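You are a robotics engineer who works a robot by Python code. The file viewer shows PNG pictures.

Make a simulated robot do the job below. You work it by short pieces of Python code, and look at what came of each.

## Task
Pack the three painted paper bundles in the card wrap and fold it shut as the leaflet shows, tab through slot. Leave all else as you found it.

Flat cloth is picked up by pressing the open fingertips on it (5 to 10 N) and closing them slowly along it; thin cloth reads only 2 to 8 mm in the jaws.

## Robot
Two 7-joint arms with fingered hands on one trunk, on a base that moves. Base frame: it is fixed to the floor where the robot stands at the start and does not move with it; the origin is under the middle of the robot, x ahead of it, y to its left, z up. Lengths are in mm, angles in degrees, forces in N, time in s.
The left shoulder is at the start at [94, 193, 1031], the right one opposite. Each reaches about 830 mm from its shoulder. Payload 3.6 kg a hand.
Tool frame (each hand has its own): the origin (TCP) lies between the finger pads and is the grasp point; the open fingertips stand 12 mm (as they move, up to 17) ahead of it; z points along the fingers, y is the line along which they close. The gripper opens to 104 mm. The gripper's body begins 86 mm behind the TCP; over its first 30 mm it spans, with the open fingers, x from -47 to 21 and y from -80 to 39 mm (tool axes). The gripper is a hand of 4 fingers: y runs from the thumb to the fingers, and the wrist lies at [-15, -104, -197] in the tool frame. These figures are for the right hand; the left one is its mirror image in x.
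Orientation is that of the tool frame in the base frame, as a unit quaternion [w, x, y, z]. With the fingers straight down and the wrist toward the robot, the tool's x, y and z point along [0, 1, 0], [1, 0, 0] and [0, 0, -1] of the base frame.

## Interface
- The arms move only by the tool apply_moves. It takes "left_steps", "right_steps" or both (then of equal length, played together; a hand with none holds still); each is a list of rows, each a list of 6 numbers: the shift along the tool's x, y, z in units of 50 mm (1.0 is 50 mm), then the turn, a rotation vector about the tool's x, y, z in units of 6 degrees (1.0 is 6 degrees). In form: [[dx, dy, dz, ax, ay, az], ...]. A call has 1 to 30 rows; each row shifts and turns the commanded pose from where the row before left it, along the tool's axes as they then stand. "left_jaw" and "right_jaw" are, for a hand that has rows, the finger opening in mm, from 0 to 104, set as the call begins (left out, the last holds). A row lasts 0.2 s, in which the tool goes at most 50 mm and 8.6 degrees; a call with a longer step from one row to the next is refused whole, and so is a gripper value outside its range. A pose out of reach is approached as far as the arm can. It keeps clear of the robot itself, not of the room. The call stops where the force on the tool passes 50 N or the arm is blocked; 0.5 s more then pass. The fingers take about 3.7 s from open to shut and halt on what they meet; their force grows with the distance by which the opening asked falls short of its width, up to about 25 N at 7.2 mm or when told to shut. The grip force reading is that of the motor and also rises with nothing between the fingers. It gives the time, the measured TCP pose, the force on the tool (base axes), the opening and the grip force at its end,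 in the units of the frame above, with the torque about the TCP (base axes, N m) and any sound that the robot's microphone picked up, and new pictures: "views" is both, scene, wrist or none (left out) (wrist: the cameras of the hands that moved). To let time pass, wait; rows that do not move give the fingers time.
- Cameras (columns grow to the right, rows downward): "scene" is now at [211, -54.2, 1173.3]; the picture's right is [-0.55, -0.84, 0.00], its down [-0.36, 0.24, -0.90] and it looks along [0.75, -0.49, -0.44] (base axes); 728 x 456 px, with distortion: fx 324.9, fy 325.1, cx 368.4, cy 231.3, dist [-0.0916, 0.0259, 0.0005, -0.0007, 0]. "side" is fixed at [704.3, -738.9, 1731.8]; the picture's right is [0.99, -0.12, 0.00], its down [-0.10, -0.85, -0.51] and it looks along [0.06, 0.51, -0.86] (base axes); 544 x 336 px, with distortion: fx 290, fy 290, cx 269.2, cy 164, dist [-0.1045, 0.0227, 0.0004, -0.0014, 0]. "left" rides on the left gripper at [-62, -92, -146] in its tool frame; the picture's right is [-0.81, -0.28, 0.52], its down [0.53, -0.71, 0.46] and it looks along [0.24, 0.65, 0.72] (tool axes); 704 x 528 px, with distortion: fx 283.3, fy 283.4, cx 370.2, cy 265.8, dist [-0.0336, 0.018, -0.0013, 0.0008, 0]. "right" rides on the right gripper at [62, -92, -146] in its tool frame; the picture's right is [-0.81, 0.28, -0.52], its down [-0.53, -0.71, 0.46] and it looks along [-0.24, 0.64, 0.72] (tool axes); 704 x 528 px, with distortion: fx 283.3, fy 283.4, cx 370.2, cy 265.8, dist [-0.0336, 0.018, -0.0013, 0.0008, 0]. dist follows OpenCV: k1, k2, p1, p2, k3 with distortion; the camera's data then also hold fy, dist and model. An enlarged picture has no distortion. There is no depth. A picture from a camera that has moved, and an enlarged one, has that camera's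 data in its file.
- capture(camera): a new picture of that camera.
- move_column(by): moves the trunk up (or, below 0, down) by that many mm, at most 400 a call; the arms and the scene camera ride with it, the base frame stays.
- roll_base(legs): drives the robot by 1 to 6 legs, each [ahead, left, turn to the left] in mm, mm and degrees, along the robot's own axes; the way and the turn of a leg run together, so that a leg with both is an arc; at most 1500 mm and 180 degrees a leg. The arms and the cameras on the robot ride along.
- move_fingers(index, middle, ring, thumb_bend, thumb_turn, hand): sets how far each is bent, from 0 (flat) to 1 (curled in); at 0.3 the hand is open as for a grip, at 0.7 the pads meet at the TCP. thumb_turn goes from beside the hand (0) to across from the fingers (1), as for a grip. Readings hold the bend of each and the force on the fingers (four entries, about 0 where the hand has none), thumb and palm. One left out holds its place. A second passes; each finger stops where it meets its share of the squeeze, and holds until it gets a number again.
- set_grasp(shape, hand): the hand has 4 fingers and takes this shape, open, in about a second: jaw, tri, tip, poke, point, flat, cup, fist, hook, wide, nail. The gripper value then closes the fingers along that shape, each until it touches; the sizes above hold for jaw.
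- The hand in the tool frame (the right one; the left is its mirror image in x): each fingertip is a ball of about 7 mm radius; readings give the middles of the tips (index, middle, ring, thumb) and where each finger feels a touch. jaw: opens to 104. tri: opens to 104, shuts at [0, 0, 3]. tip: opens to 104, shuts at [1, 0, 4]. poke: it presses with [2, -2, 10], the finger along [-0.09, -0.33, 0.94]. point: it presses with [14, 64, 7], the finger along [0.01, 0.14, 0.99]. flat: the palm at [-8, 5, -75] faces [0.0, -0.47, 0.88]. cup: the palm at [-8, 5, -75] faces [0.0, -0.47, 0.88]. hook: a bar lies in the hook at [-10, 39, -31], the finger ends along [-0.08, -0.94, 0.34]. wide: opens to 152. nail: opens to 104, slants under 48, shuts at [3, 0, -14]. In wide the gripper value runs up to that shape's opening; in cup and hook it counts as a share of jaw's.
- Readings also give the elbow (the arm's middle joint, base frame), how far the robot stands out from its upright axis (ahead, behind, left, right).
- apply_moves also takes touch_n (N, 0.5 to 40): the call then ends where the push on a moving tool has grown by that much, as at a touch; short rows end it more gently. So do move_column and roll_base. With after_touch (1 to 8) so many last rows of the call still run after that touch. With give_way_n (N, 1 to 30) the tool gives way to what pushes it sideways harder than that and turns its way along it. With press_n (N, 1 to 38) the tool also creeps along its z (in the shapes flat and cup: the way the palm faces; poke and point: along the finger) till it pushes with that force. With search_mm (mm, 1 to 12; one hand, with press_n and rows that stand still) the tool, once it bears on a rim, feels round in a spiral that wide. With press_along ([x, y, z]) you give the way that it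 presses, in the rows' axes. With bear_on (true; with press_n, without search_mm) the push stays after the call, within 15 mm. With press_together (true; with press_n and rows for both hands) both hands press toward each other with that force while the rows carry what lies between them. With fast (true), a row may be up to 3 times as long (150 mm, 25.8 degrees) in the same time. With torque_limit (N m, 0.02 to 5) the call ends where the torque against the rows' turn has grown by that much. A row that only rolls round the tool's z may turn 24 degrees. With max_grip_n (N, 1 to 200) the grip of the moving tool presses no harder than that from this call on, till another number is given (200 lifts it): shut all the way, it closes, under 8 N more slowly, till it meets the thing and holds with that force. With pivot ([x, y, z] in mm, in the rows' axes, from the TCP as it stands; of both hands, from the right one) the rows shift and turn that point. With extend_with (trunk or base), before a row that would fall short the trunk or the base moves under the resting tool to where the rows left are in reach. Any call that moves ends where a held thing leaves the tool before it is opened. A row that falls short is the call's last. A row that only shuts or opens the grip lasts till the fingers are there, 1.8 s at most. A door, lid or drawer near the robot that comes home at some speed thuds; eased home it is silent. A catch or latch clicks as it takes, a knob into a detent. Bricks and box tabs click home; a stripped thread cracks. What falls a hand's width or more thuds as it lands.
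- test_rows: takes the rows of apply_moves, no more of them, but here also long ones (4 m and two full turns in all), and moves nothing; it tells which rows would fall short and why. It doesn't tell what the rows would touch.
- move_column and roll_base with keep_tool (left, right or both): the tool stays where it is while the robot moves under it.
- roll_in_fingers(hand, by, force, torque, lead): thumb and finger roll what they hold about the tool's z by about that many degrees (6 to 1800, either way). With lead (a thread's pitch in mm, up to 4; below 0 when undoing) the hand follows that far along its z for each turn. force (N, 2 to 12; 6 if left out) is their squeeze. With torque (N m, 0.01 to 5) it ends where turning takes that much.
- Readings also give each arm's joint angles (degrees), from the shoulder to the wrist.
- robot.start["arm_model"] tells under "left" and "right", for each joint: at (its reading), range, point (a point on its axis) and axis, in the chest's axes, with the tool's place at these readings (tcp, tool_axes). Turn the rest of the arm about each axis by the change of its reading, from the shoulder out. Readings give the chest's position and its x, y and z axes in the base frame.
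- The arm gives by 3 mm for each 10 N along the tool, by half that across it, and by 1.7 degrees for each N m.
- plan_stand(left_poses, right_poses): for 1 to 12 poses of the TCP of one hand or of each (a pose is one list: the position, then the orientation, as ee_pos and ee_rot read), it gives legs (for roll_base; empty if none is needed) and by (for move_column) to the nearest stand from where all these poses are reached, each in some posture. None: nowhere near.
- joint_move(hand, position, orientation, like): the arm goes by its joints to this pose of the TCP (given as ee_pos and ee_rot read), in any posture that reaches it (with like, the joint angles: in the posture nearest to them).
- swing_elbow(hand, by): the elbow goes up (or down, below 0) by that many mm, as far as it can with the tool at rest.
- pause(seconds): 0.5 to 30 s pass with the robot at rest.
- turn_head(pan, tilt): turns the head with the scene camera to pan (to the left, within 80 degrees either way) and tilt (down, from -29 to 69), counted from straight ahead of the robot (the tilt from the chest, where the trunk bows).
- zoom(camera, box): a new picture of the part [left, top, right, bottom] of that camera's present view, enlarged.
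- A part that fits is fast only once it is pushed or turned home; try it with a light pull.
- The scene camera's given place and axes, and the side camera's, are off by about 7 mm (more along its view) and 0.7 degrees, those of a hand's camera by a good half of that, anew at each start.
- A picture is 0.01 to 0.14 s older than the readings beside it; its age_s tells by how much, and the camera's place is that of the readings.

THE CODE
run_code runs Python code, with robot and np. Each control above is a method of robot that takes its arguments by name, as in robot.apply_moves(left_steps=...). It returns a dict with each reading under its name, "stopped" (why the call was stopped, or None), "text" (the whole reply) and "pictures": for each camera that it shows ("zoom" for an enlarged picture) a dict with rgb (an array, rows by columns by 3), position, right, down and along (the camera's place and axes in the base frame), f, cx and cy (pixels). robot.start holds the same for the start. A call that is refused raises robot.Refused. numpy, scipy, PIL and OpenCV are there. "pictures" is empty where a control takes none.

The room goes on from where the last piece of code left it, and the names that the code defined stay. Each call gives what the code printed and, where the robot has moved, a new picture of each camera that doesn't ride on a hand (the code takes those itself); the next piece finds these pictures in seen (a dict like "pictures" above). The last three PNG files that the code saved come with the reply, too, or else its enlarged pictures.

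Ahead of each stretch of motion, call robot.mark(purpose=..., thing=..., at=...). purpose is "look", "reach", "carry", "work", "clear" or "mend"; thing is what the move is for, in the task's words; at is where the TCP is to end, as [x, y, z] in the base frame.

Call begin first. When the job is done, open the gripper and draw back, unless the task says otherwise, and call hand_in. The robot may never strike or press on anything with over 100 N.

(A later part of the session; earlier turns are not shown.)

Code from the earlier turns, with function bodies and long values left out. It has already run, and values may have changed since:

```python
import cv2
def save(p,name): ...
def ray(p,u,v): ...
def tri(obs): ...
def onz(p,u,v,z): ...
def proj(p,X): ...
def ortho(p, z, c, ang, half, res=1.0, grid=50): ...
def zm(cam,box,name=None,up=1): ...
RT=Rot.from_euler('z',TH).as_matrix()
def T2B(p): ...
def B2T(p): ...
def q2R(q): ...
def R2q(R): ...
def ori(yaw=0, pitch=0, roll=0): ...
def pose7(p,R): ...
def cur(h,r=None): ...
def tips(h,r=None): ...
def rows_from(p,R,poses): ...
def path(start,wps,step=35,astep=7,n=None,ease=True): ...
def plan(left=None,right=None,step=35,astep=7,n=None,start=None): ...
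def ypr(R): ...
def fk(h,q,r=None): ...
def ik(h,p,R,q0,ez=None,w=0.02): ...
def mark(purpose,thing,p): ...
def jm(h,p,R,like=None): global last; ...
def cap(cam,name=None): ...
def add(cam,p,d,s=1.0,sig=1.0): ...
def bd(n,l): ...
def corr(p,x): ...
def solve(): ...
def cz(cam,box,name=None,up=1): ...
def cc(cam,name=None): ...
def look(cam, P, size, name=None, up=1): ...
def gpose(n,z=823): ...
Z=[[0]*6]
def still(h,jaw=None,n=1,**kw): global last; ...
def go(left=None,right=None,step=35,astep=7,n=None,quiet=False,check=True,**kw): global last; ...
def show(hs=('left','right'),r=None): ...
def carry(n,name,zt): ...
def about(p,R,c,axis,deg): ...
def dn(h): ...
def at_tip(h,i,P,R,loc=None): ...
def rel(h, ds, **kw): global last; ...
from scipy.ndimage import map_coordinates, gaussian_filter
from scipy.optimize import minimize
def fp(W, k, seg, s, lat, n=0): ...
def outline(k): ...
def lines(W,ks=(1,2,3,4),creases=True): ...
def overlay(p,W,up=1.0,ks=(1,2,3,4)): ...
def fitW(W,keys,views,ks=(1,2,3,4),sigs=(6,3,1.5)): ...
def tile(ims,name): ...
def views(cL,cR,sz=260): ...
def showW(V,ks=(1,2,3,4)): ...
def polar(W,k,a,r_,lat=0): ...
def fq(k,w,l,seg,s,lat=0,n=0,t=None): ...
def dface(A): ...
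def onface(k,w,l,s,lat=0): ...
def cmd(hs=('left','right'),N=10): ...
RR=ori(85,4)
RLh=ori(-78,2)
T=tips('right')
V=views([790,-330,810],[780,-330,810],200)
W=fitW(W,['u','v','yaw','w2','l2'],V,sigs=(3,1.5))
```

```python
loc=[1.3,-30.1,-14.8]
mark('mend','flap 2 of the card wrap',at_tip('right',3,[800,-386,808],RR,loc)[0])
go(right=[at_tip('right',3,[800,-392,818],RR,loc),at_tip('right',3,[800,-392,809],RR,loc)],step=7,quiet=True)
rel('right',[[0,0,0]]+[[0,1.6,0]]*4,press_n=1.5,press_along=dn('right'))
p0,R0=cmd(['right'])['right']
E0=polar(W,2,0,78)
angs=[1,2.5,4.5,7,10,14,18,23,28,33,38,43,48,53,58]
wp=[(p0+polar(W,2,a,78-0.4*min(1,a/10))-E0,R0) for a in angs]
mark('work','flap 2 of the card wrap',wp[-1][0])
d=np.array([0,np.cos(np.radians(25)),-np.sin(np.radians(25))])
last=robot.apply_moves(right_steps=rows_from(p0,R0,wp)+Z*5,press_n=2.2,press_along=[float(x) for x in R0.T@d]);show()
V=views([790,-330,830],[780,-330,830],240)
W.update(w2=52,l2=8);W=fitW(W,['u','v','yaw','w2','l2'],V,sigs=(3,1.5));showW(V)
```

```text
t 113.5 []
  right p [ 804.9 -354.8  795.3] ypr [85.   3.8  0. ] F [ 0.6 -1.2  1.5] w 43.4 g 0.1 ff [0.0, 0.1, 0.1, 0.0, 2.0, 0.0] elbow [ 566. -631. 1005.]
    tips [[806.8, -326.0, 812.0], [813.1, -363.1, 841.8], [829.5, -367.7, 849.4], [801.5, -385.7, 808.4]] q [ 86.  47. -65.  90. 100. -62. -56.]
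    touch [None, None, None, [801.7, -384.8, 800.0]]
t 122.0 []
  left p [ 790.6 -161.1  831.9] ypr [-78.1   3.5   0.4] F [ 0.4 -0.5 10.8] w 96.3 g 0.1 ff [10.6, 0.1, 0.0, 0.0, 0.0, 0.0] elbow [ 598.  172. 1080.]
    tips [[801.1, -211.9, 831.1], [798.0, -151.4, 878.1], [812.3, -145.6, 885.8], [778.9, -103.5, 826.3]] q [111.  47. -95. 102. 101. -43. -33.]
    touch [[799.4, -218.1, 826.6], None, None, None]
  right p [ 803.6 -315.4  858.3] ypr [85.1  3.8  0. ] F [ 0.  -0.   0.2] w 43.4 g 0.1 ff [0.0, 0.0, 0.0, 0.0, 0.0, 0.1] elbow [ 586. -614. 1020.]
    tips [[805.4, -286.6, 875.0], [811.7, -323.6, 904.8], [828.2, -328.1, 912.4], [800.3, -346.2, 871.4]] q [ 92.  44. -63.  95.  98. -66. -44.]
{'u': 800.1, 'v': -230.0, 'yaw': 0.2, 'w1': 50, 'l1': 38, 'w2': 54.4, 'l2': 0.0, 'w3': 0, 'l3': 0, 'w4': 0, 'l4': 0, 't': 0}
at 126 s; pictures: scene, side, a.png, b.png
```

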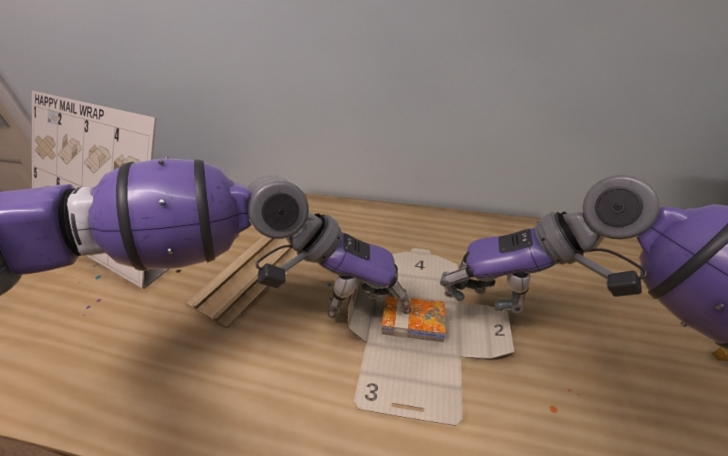

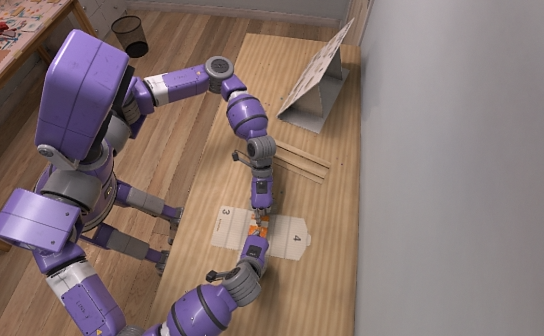

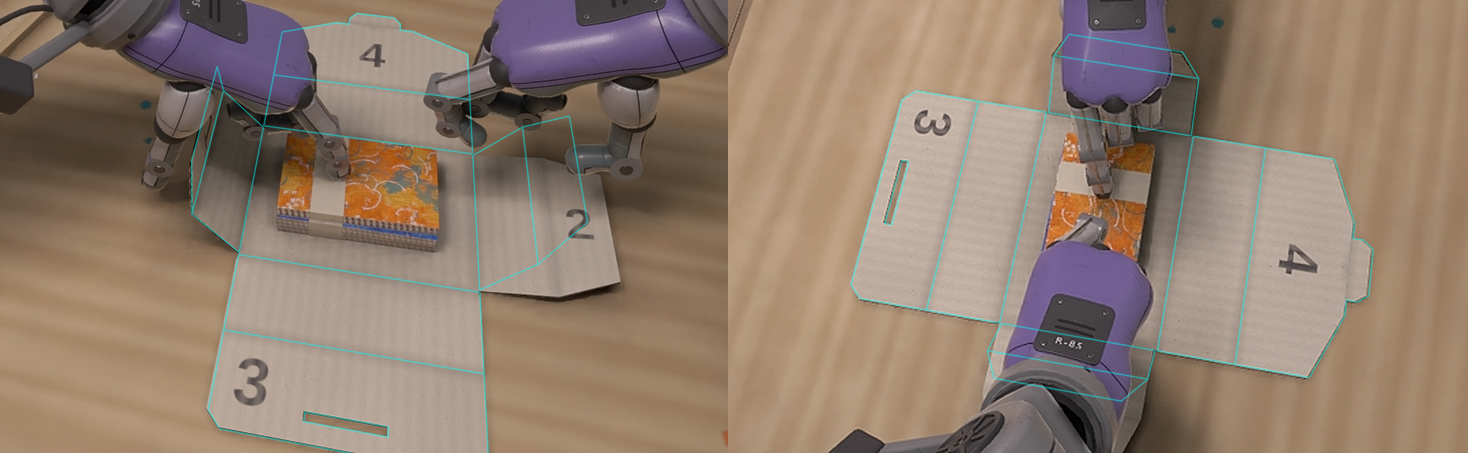

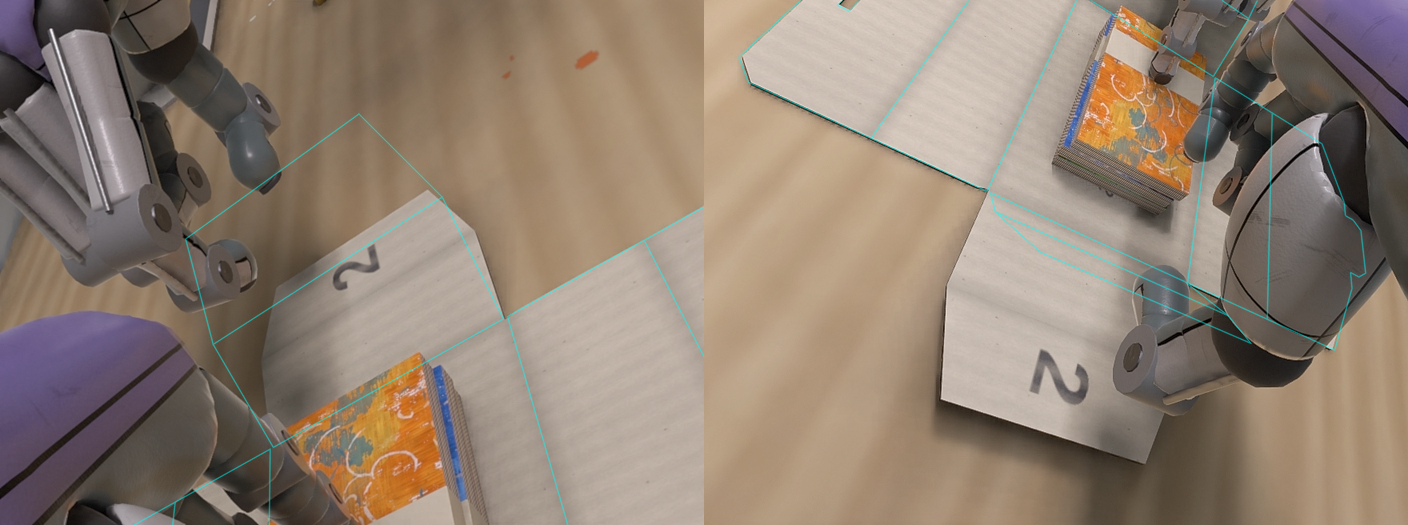

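```python
W.update(w2=10,l2=0);W=fitW(W,['u','v','yaw','w2','l2'],V,sigs=(3,1.5));showW(V)
print(fp(W,2,1,35,0), wp[-1][0], cmd(['right'])['right'][0])
```

```text
{'u': 799.6, 'v': -230.0, 'yaw': 0.1, 'w1': 50, 'l1': 38, 'w2': 10.7, 'l2': -1.9, 'w3': 0, 'l3': 0, 'w4': 0, 'l4': 0, 't': 0}
[ 799.9 -377.8  815. ] [ 804.1 -317.5  859.4] [ 804.1 -314.5  857.9]
at 132 s; pictures: scene, side, a.png, b.png
```

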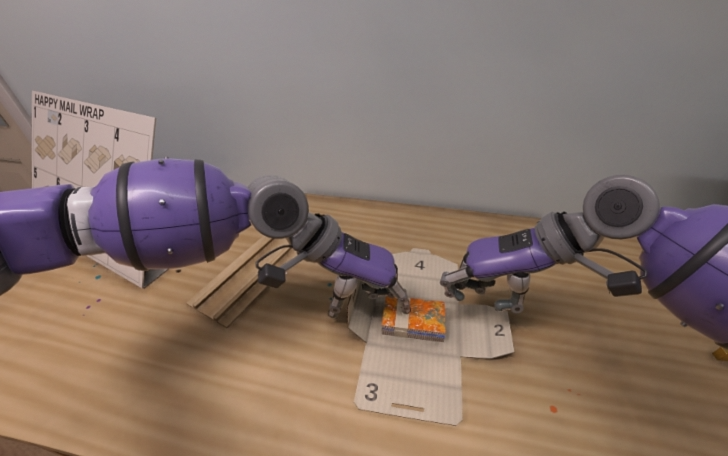

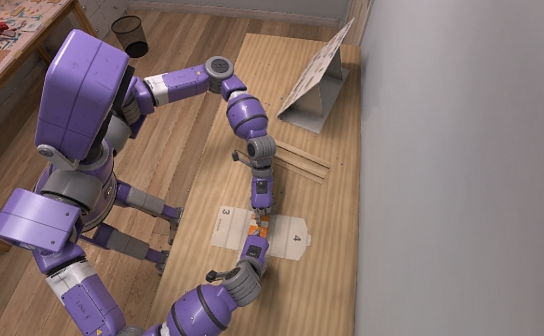

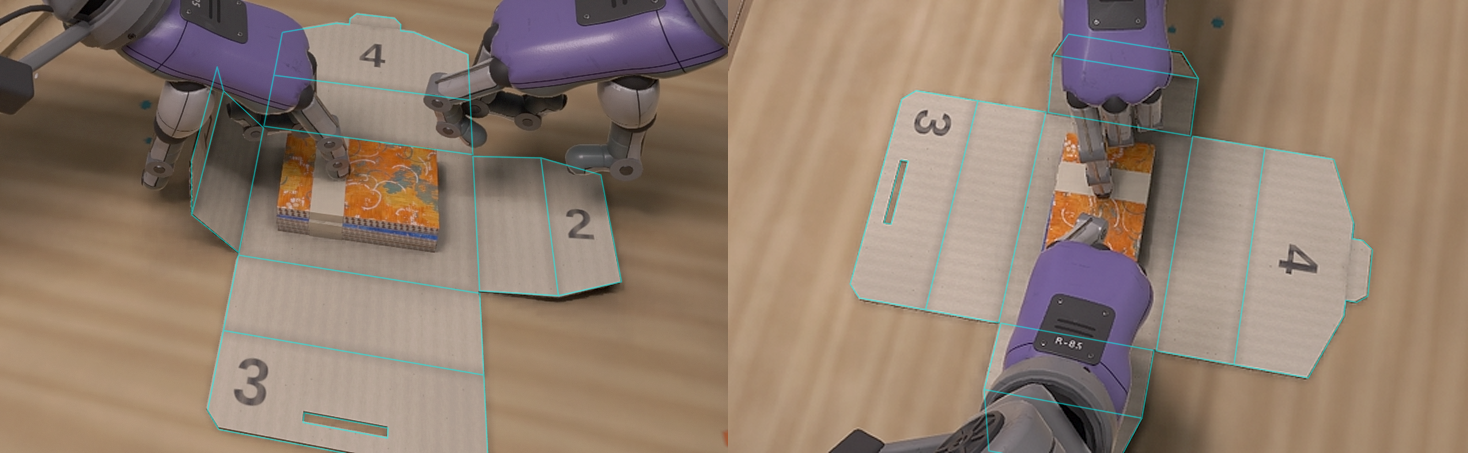

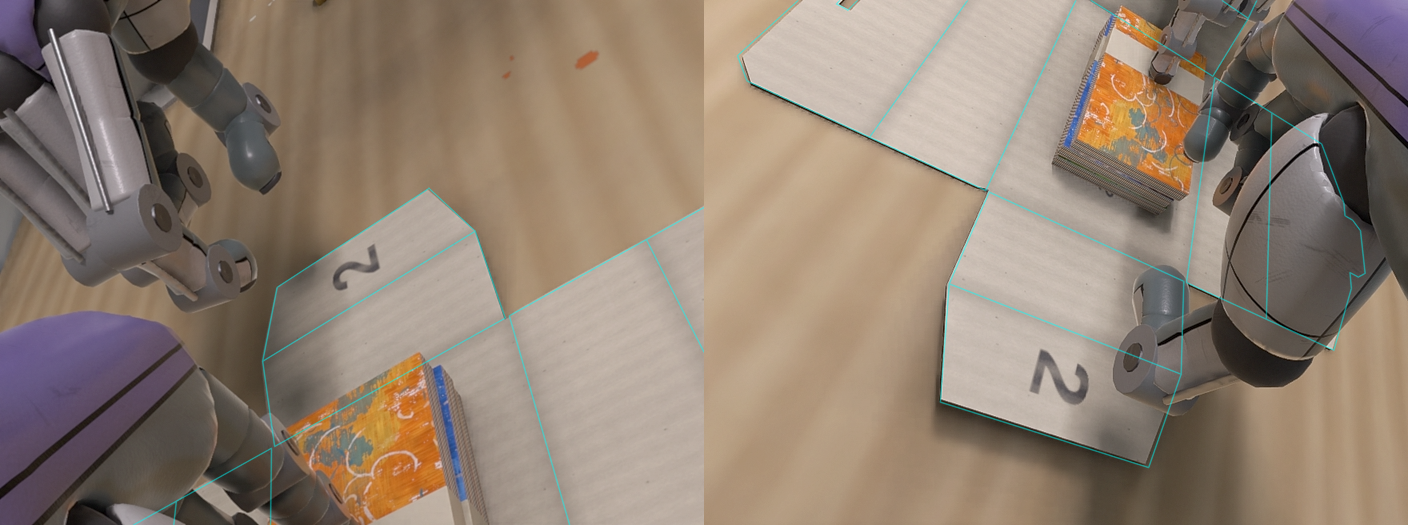

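```python
RR=ori(85,8)
E0=fp(W,2,1,35,0);off=np.array([0,-6.6,2.2])
mark('reach','flap 2 of the card wrap',at_tip('right',3,E0+off,RR,loc)[0])
go(right=[at_tip('right',3,[800,-380,850],RR,loc),at_tip('right',3,E0+off+[0,-9,12],RR,loc),at_tip('right',3,E0+off+[0,-6,0],RR,loc)],step=16,quiet=True)
p0,R0=cmd(['right'])['right']
wp=[at_tip('right',3,E0+off+[0,-2,0],RR,loc),at_tip('right',3,E0+off+[0,1.5,0],RR,loc)]
wp+=[at_tip('right',3,fq(2,w,l,1,35)+off+[0,e,0],RR,loc) for w,l,e in [(12,8,2.5),(16,17,2.5),(21,27,2),(26,38,1),(29,50,0),(30,62,0)]]
seq=[(31,73,34),(35,78,33),(42,76,31),(51,72,29),(61,68,27),(71,66,24.5),(81,64,22)]
wp+=[at_tip('right',3,onface(2,w,l,s),ori(85-38*(i)/(len(seq)-1),8),loc) for i,(w,l,s) in enumerate(seq)]
rows=rows_from(p0,R0,wp);print(robot.test_rows(right_steps=rows)['text'])
mark('work','flap 2 of the card wrap',wp[-1][0])
last=robot.apply_moves(right_steps=rows);show()
V=views([790,-300,830],[780,-300,830],240)
W.update(w2=80,l2=65);W=fitW(W,['u','v','yaw','w2','l2'],V,sigs=(4,2));showW(V)
```

```text
every row is in reach
right fingertips at the last pose, as now bent (base frame): [[733.0, -482.0, 873.0], [706.0, -510.0, 901.0], [710.0, -526.0, 908.0], [682.0, -512.0, 865.0]]
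t 146.5 []
  left p [ 790.7 -161.3  832.2] ypr [-78.1   3.5   0.4] F [ 0.8 -0.5 10.5] w 96.2 g 0.0 ff [10.8, 0.0, 0.1, 0.0, 0.0, 0.0] elbow [ 598.  172. 1080.]
    tips [[800.1, -212.2, 831.7], [798.2, -151.7, 878.4], [812.5, -145.9, 886.1], [779.0, -103.7, 826.6]] q [111.  47. -95. 102. 101. -43. -33.]
    touch [[799.6, -217.5, 826.2], None, None, None]
  right p [ 822.1 -273.9  852.5] ypr [46.9  8.1 -0. ] F [0.5 0.1 0.9] w 43.3 g 0.1 ff [0.0, 0.0, 0.0, 0.0, 1.1, 0.1] elbow [ 583. -618. 1006.]
    tips [[840.5, -253.4, 871.3], [821.1, -287.9, 898.3], [830.9, -302.1, 905.7], [799.8, -296.8, 863.3]] q [ 88.  44. -65. 111.  57. -55.  16.]
    touch [None, None, None, [799.8, -288.7, 856.6]]
{'u': 799.9, 'v': -229.6, 'yaw': 0.0, 'w1': 50, 'l1': 38, 'w2': 69.4, 'l2': 79.0, 'w3': 0, 'l3': 0, 'w4': 0, 'l4': 0, 't': 0}
at 151 s; pictures: scene, side, a.png, b.png
```

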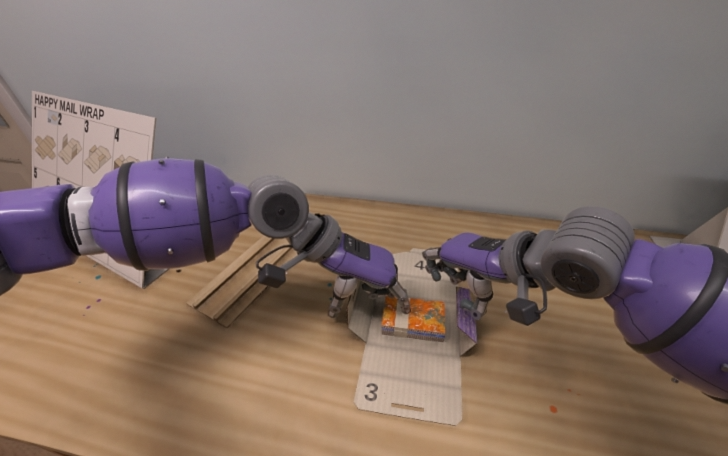

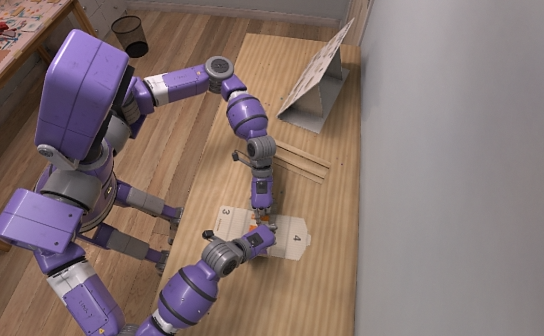

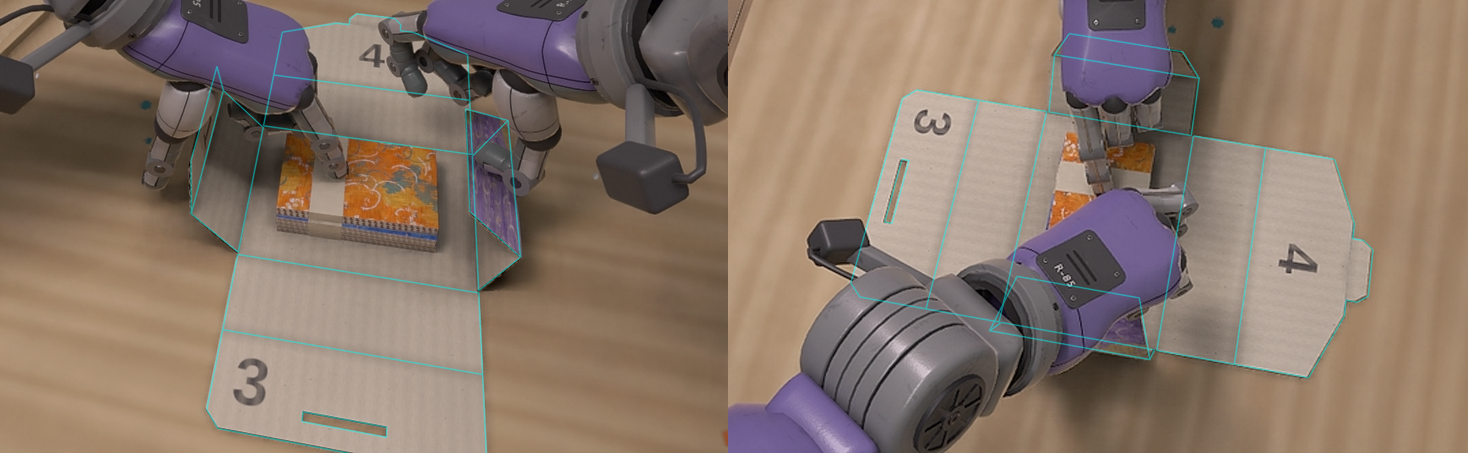

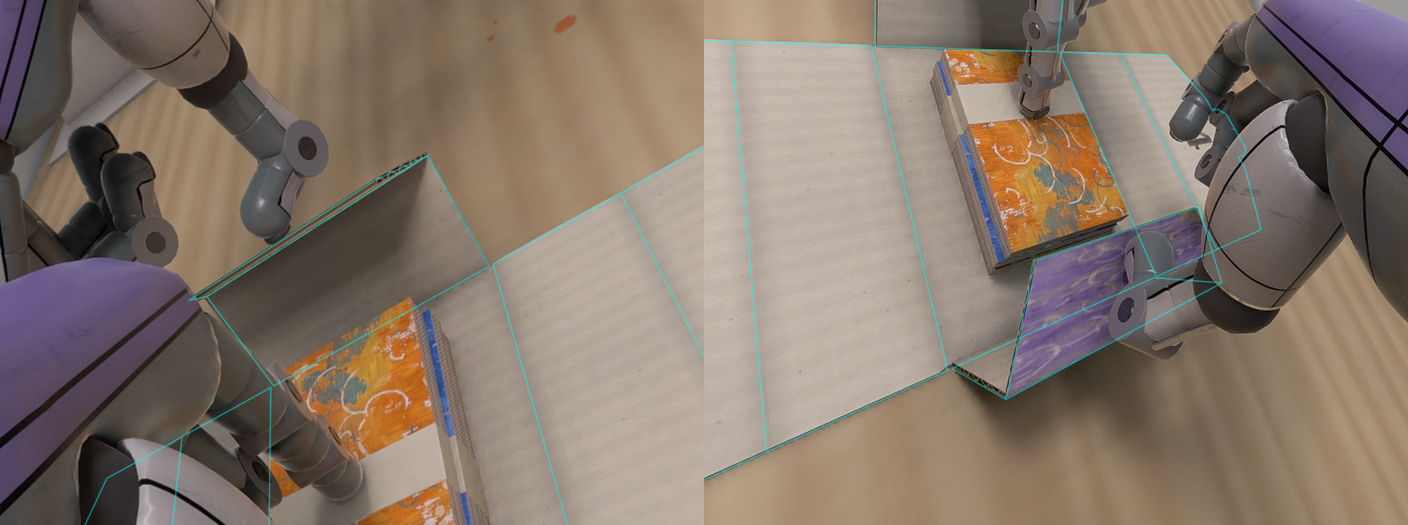

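```python
IL=[-0.3,58.3,2.0];IR=[0.3,58.3,2.0]
RLi=ori(-78,8);RRi=ori(78,8)
mark('clear','flap 2 of the card wrap',at_tip('right',3,[800,-368,860],ori(70,8),loc)[0])
go(right=[at_tip('right',3,[800,-318,866],ori(53,8),loc),at_tip('right',3,[800,-342,862],ori(61,8),loc),at_tip('right',3,[800,-368,856],ori(70,8),loc)],step=13,quiet=True)
mark('reach','side walls of the card wrap',at_tip('right',0,[800,-375,880],RRi,IR)[0])
go(left=[([790,-161,882],ori(-78,5)),at_tip('left',0,[800,-108,888],RLi,IL)],right=[([800,-385,872],ori(76,8)),at_tip('right',0,[800,-382,876],RRi,IR)],right_jaw=104,n=8)
V=views([790,-300,830],[780,-330,830],240)
W.update(w2=28,l2=40);W=fitW(W,['u','v','yaw','w2','l2'],V,sigs=(6,4,2));W=fitW(W,['w1','l1'],V,sigs=(2,));showW(V)
print(last['left_fingertips'],last['right_fingertips'])
```

```text
t 164.6 []
  left p [787.1 -51.1 881.5] ypr [-78.1   7.9  -0. ] F [0.  0.  0.1] w 91.4 g 0.1 ff [0.0, 0.0, 0.0, 0.0, 0.1, 0.0] elbow [ 534.  232. 1093.]
    tips [[798.3, -107.3, 886.9], [794.2, -38.0, 926.9], [808.3, -31.6, 934.3], [775.5, 5.9, 871.4]] q [108.  63. -85. 101. 118. -53. -54.]
  right p [ 789.1 -439.4  868.6] ypr [78.2  8.1  0.1] F [ 0.6  1.  -0.1] w 93.6 g 0.1 ff [0.1, 0.0, 0.1, 0.0, 0.0, 0.0] elbow [ 509. -686. 1045.]
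    tips [[800.3, -382.6, 875.0], [795.5, -452.0, 914.4], [811.2, -459.0, 921.7], [776.5, -497.4, 858.5]] q [ 86.  63. -57.  97. 111. -64. -57.]
{'u': 799.7, 'v': -229.8, 'yaw': -0.0, 'w1': 54.6, 'l1': 28.8, 'w2': 38.8, 'l2': 43.7, 'w3': 0, 'l3': 0, 'w4': 0, 'l4': 0, 't': 0}
[[-0.6, 57.5, 2.5], [9.6, -5.0, -46.5], [24.8, -7.3, -54.3], [0.4, -59.0, 2.0]] [[0.7, 58.2, 1.9], [-8.8, -4.4, -46.9], [-25.6, -7.0, -54.7], [0.4, -60.2, 1.6]]
at 169 s; pictures: scene, side, a.png, b.png
```

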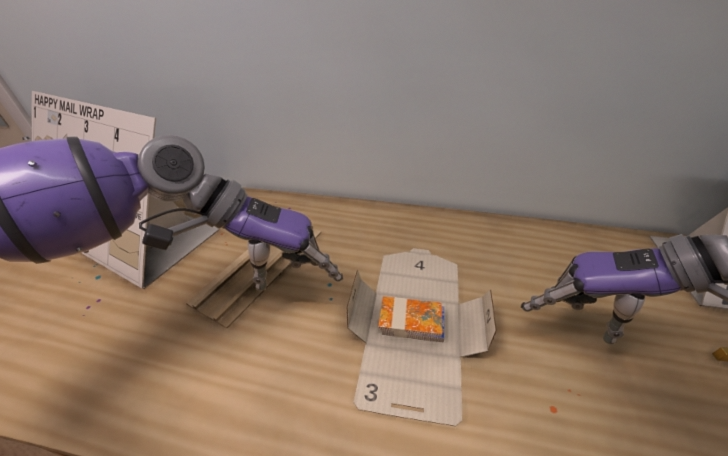

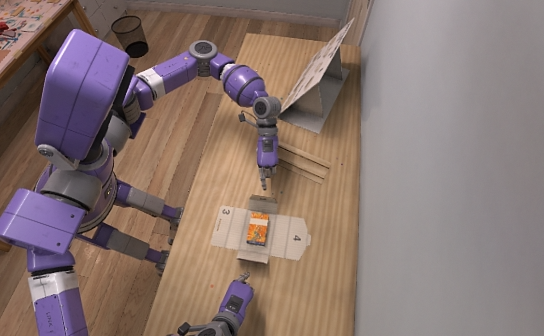

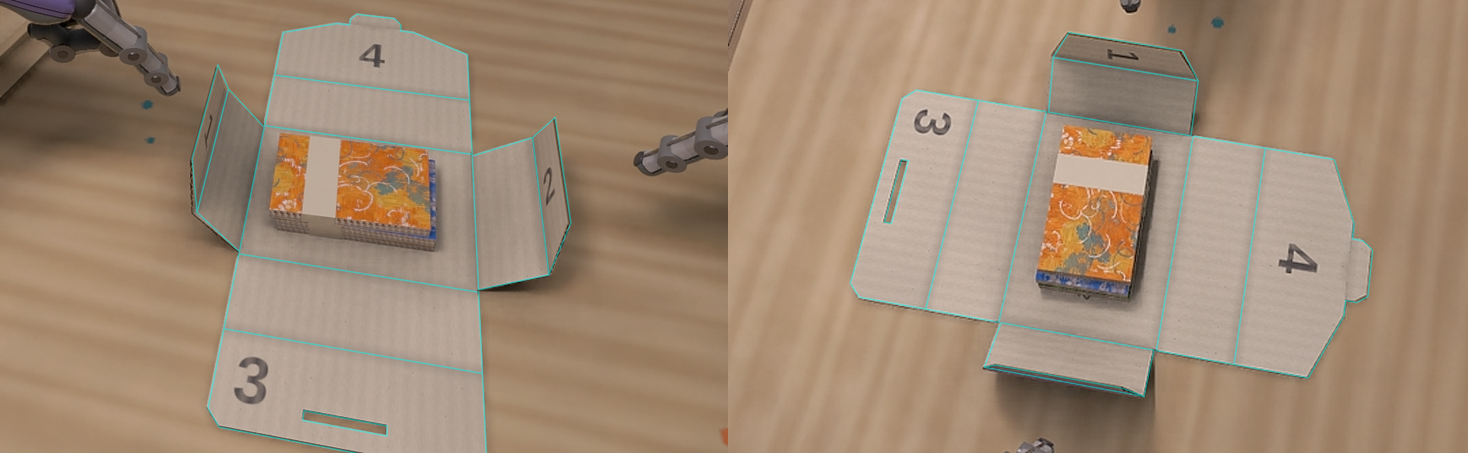

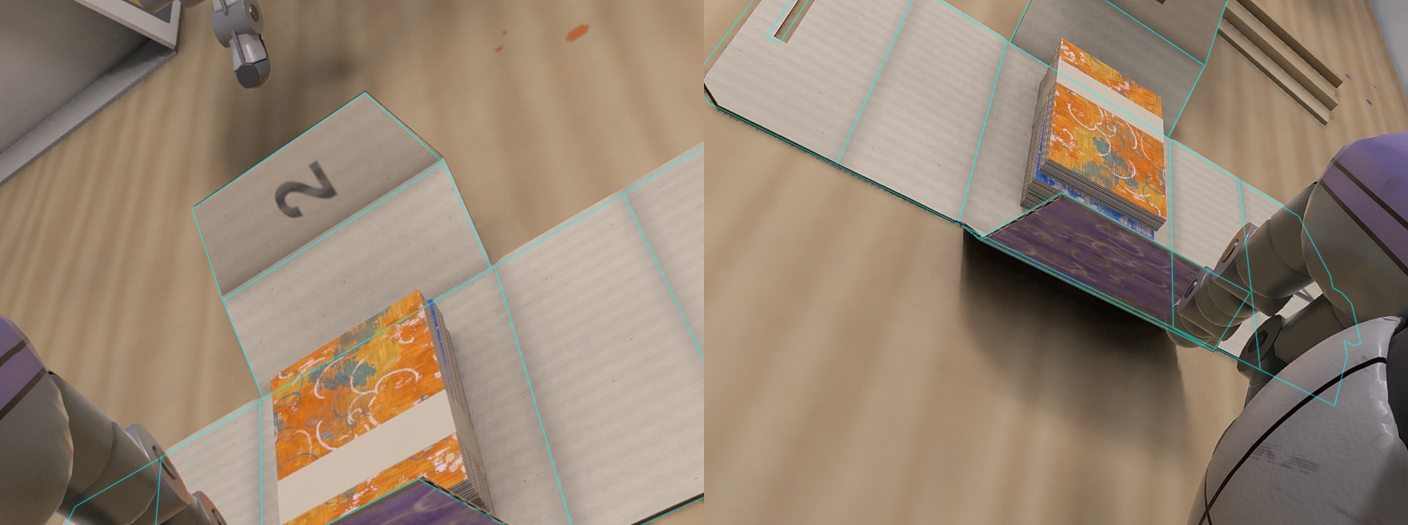

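```python
def onwall(k,w,s,d=9.5,lat=0): return fq(k,w,0,0,s,lat,-d)
def oz(k,o,z,lat=0): return fq(k,0,0,0,o,lat,z)   # o outward of base crease, z above it
RLi=ori(-78,6);RRi=ori(78,6)
def both(pts1,pts2,**kw):
    return go(left=[at_tip('left',0,P,RLi,IL) for P in pts1],right=[at_tip('right',0,P,RRi,IR) for P in pts2],**kw)
both([oz(1,50,50),oz(1,42,33)],[oz(2,58,48),oz(2,48,33)],step=18,quiet=True)
mark('work','side walls of the card wrap',at_tip('right',0,onwall(2,135,36,10),RRi,IR)[0])
both(*[[oz(k,9,33),onwall(k,105,35),onwall(k,120,36,10),onwall(k,135,36,10)] for k in (1,2)],step=6,touch_n=6)
V=views([790,-230,820],[790,-230,820],240)
look('scene',[780,-230,820],200,'c.png',1.5)
W.update(w1=135,w2=135,l1=32,l2=43);W=fitW(W,['w1','l1','w2','l2'],V,sigs=(4,2));showW(V)
```

```text
t 183.3 []
  left p [ 787.7 -119.9  828.3] ypr [-78.1   6.2  -0.1] F [0.3 0.4 0.2] w 97.9 g 0.0 ff [0.8, 0.0, 0.1, 0.0, 0.0, 0.0] elbow [ 572.  204. 1075.]
    tips [[797.5, -167.4, 828.7], [795.1, -108.1, 874.0], [809.3, -101.9, 881.5], [776.0, -62.6, 819.9]] q [106.  54. -91. 102. 108. -44. -44.]
    touch [[795.4, -175.1, 823.3], None, None, None]
  right p [ 786.8 -339.9  830.4] ypr [78.3  6.2  0.2] F [ 1.2 -1.  -0.2] w 102.4 g 0.0 ff [0.9, 0.0, 0.0, 0.0, 0.0, 0.1] elbow [ 554. -651. 1017.]
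    tips [[798.8, -283.5, 833.8], [793.6, -351.0, 876.5], [809.4, -357.7, 883.9], [774.3, -398.2, 822.3]] q [ 87.  52. -64. 102.  96. -57. -41.]
    touch [[796.7, -276.0, 831.3], None, None, None]
{'u': 799.7, 'v': -229.8, 'yaw': -0.0, 'w1': 127.0, 'l1': 56.3, 'w2': 134.2, 'l2': 34.2, 'w3': 0, 'l3': 0, 'w4': 0, 'l4': 0, 't': 0}
at 189 s; pictures: scene, side, c.png, a.png, b.png
```

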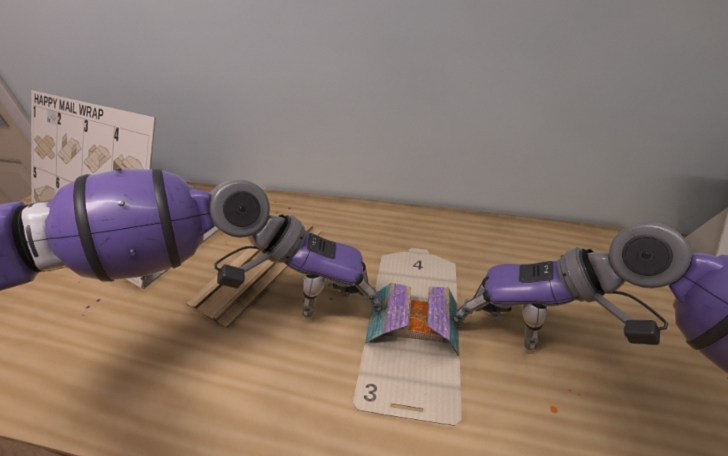

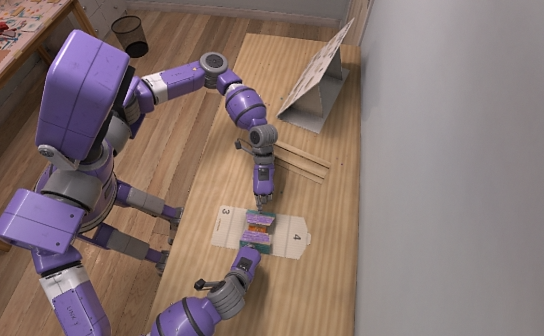

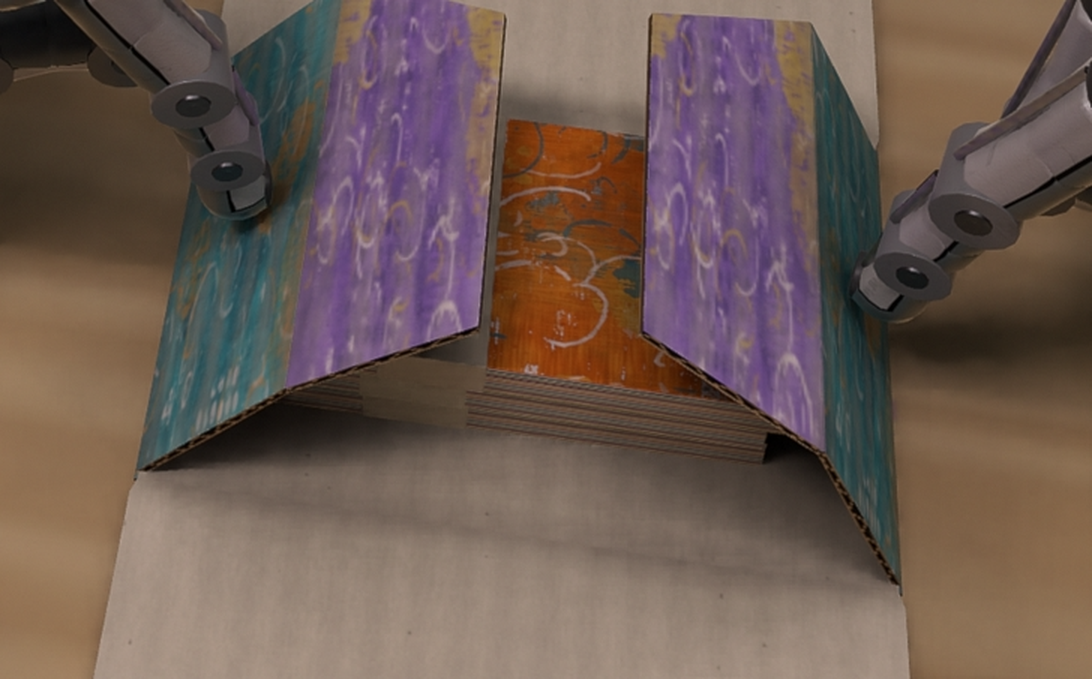

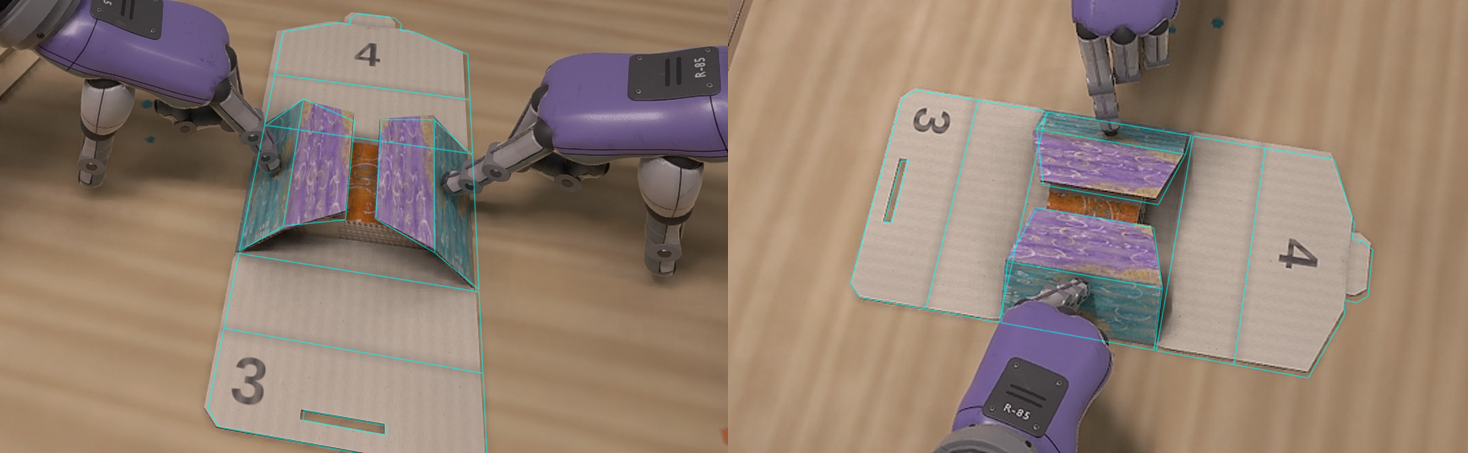

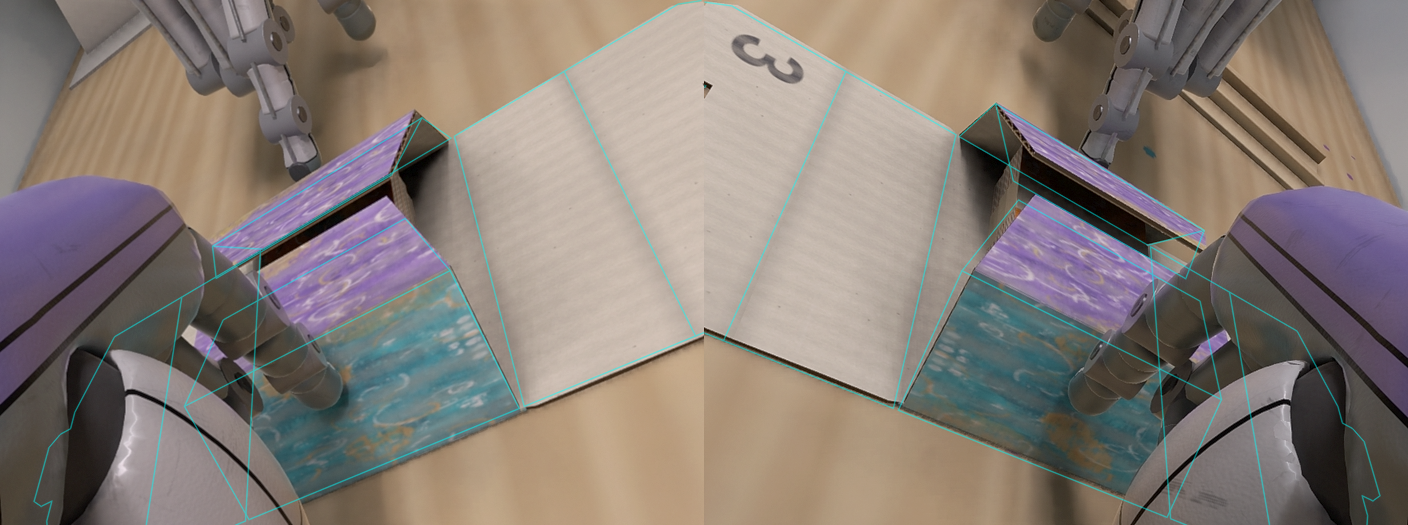

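```python
def edgemaps(views,sg):
    G=[]
    for p in views:
        g=np.log(p['rgb'].astype(np.float32)+20);g=cv2.GaussianBlur(g,(0,0),1.0)
        gx=cv2.Sobel(g,-1,1,0);gy=cv2.Sobel(g,-1,0,1)
        xx=(gx*gx).sum(2);yy=(gy*gy).sum(2);xy=(gx*gy).sum(2);m=np.sqrt(xx+yy)+1e-6
        w=np.minimum(m,0.8)/m**2
        G.append((gaussian_filter((xx-yy)*w,sg),gaussian_filter(2*xy*w,sg)))
    return G
def pj(p,P):
    X=P@RT.T-p['position'];d=X@p['along'];return np.stack([p['cx']+p['f']*(X@p['right'])/d,p['cy']+p['f']*(X@p['down'])/d],-1)
def score(w,ks,G,views):
    P=[];D=[]
    L=lines(w,ks,False)
    for k in ks:
        if w['w%d'%k]>60:
            h=48.5 if k<3 else 71;L.append(np.array([fp(w,k,1,0,h),fp(w,k,1,0,-h)]))
    for l in L:
        for a,b in zip(l[:-1],l[1:]):
            n=max(2,int(round(np.linalg.norm(b-a)/3)));P.append(a+(b-a)*((np.arange(n)+.5)/n)[:,None]);D.append(np.tile((b-a)/n,(n,1)))
    P=np.vstack(P);D=np.vstack(D);s=0
    for (c2,s2),p in zip(G,views):
        uv=pj(p,P);d=pj(p,P+0.1*D)-uv;a=2*np.arctan2(d[:,0],-d[:,1])
        s+=np.maximum(0,map_coordinates(c2,uv.T[::-1],order=1)*np.cos(a)+map_coordinates(s2,uv.T[::-1],order=1)*np.sin(a)).sum()
    return s
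def refine(W,keys,views,ks,sigs=(3,1.5)):
    W=dict(W)
    for sg in sigs:
        G=edgemaps(views,sg);x0=np.array([W[k] for k in keys],float)
        s=minimize(lambda x:-score({**W,**dict(zip(keys,x))},ks,G,views),x0,method='Nelder-Mead',options=dict(initial_simplex=np.vstack([x0,x0+np.diag([1 if k in('u','v') else .5 if k=='yaw' else 2 for k in keys])]),xatol=0.05,fatol=1e-3))
        W.update(zip(keys,[round(float(x),1) for x in s.x]))
    return W
def fitpose(W,views,ks): return refine(W,['u','v','yaw'],views,ks,(8,3,1.5))
def fitflap(W,k,views,dw=24,dl=30):
    G=edgemaps(views,3.5);a,b='w%d'%k,'l%d'%k
    best=max(((score({**W,a:w,b:l},(k,),G,views),w,l) for w in W[a]+np.arange(-dw,dw+1,3) for l in W[b]+np.arange(-dl,dl+1,3)))
    return refine({**W,a:best[1],b:best[2]},[a,b],views,(k,),(3,))
W=fitpose(W,V[:2],(3,4));W.update(w1=125,l1=35,w2=125,l2=40)
for k in (1,2): W=fitflap(W,k,V,15,15)
showW(V)
```

```text
{'u': 799.5, 'v': -227.2, 'yaw': 0.6, 'w1': 130.6, 'l1': 30.5, 'w2': 129.0, 'l2': 43.4, 'w3': 0, 'l3': 0, 'w4': 0, 'l4': 0, 't': 0}
at 189 s; pictures: a.png, b.png
```

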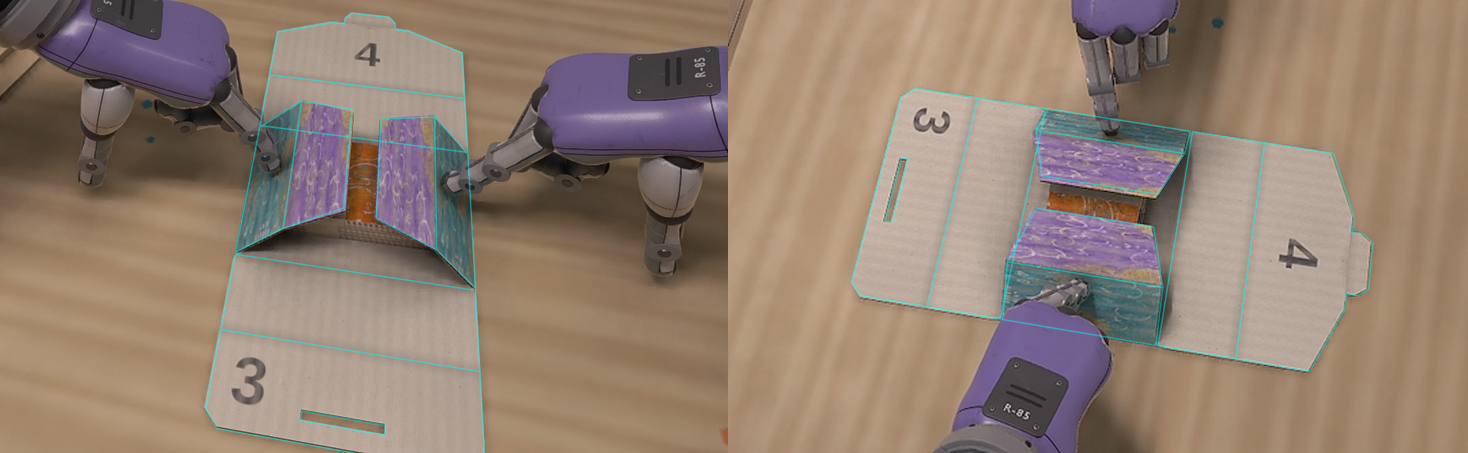

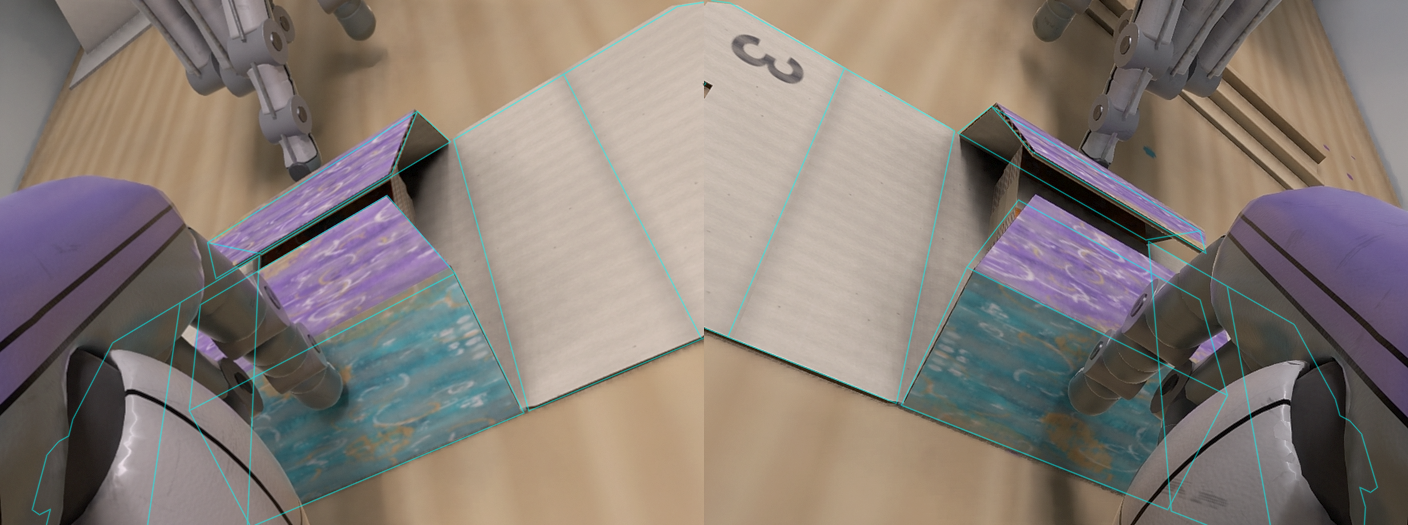

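```python
cm=cmd()
mark('work','side walls of the card wrap',cm['right'][0]+[0,4,-2.5])
go(left=[(cm['left'][0]+[0,-4,-1],cm['left'][1])],right=[(cm['right'][0]+[0,4,-2.5],cm['right'][1])],n=3)
last=robot.pause(seconds=5);show()
Va=views([790,-230,820],[790,-230,820],240)
mark('clear','side walls of the card wrap',at_tip('right',0,oz(2,34,42),RRi,IR)[0])
both(*[[onwall(k,115,35),oz(k,10,37),oz(k,34,42)] for k in (1,2)],step=10)
V=views([790,-230,820],[790,-230,820],280)
W=fitpose(W,Va[:2],(3,4))
for k in (1,2): W=fitflap(W,k,Va,9,9)
print(W)
W=fitpose(W,V[:2],(3,4));W.update(w1=85,w2=85)
for k in (1,2): W=fitflap(W,k,V,27,9)
showW(V)
```

```text
t 199.8 []
  left p [ 787.7 -123.9  828.8] ypr [-78.1   6.3  -0.1] F [-0.5  1.8  2.1] w 90.5 g 0.1 ff [2.3, 0.1, 0.1, 0.0, 0.0, 0.0] elbow [ 573.  197. 1075.]
    tips [[797.6, -171.6, 830.4], [795.1, -112.1, 874.5], [809.4, -105.9, 881.9], [776.1, -66.7, 820.3]] q [107.  53. -92. 102. 108. -43. -43.]
    touch [[795.7, -177.5, 823.8], None, None, None]
  right p [ 788.2 -335.6  827.7] ypr [78.3  6.2  0.2] F [-1.1 -1.2  1.1] w 89.7 g 0.0 ff [0.9, 0.0, 0.0, 0.1, 0.0, 0.1] elbow [ 555. -645. 1013.]
    tips [[797.6, -289.7, 828.1], [795.0, -346.7, 873.8], [810.8, -353.4, 881.2], [775.7, -393.9, 819.6]] q [ 87.  51. -64. 101.  96. -57. -41.]
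    touch [[795.8, -281.9, 822.4], None, None, None]
t 205.1 []
  left p [ 787.2 -122.9  829.2] ypr [-78.   6.   0.] F [-0.1  1.8  1.4] w 91.3 g 0.1 ff [3.8, 0.0, 0.0, 0.0, 0.0, 0.0] elbow [ 574.  201. 1078.]
    tips [[797.6, -171.2, 828.9], [794.6, -111.3, 874.9], [808.8, -105.1, 882.5], [775.5, -65.6, 821.1]] q [108.  53. -92. 102. 108. -43. -43.]
    touch [[795.0, -177.7, 824.6], None, None, None]
  right p [ 788.  -335.8  827.8] ypr [78.1  6.1  0.1] F [ 0.1 -1.9  0.8] w 89.2 g 0.1 ff [3.2, 0.1, 0.1, 0.0, 0.0, 0.0] elbow [ 554. -647. 1017.]
    tips [[798.4, -287.4, 829.4], [794.8, -346.8, 873.9], [810.5, -353.6, 881.4], [775.2, -394.1, 819.8]] q [ 87.  51. -64. 102.  96. -56. -41.]
    touch [[794.9, -281.5, 822.2], None, None, None]
t 215.1 []
  left p [786.6 -65.  839.9] ypr [-78.   6.   0.] F [-0.1 -0.  -0.2] w 96.5 g 0.0 ff [0.0, 0.0, 0.0, 0.1, 0.0, 0.1] elbow [ 542.  221. 1080.]
    tips [[798.0, -119.7, 843.0], [794.0, -53.4, 885.6], [808.2, -47.2, 893.2], [774.9, -7.7, 831.8]] q [106.  60. -88. 100. 114. -49. -53.]
  right p [ 788.9 -388.4  840.2] ypr [78.1  6.1  0. ] F [ 0.1  0.2 -0.4] w 98.9 g 0.1 ff [0.0, 0.1, 0.0, 0.0, 0.0, 0.0] elbow [ 531. -666. 1025.]
    tips [[801.2, -330.9, 844.8], [795.6, -399.4, 886.4], [811.4, -406.2, 893.8], [776.2, -446.7, 832.2]] q [ 85.  57. -60. 100. 103. -60. -49.]
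{'u': 799.3, 'v': -226.9, 'yaw': 0.7, 'w1': 136.7, 'l1': 26.5, 'w2': 126.0, 'l2': 44.5, 'w3': 0, 'l3': 0, 'w4': 0, 'l4': 0, 't': 0}
{'u': 799.2, 'v': -227.5, 'yaw': 0.5, 'w1': 81.5, 'l1': 30.9, 'w2': 74.8, 'l2': 42.0, 'w3': 0, 'l3': 0, 'w4': 0, 'l4': 0, 't': 0}
at 220 s; pictures: scene, side, a.png, b.png
```

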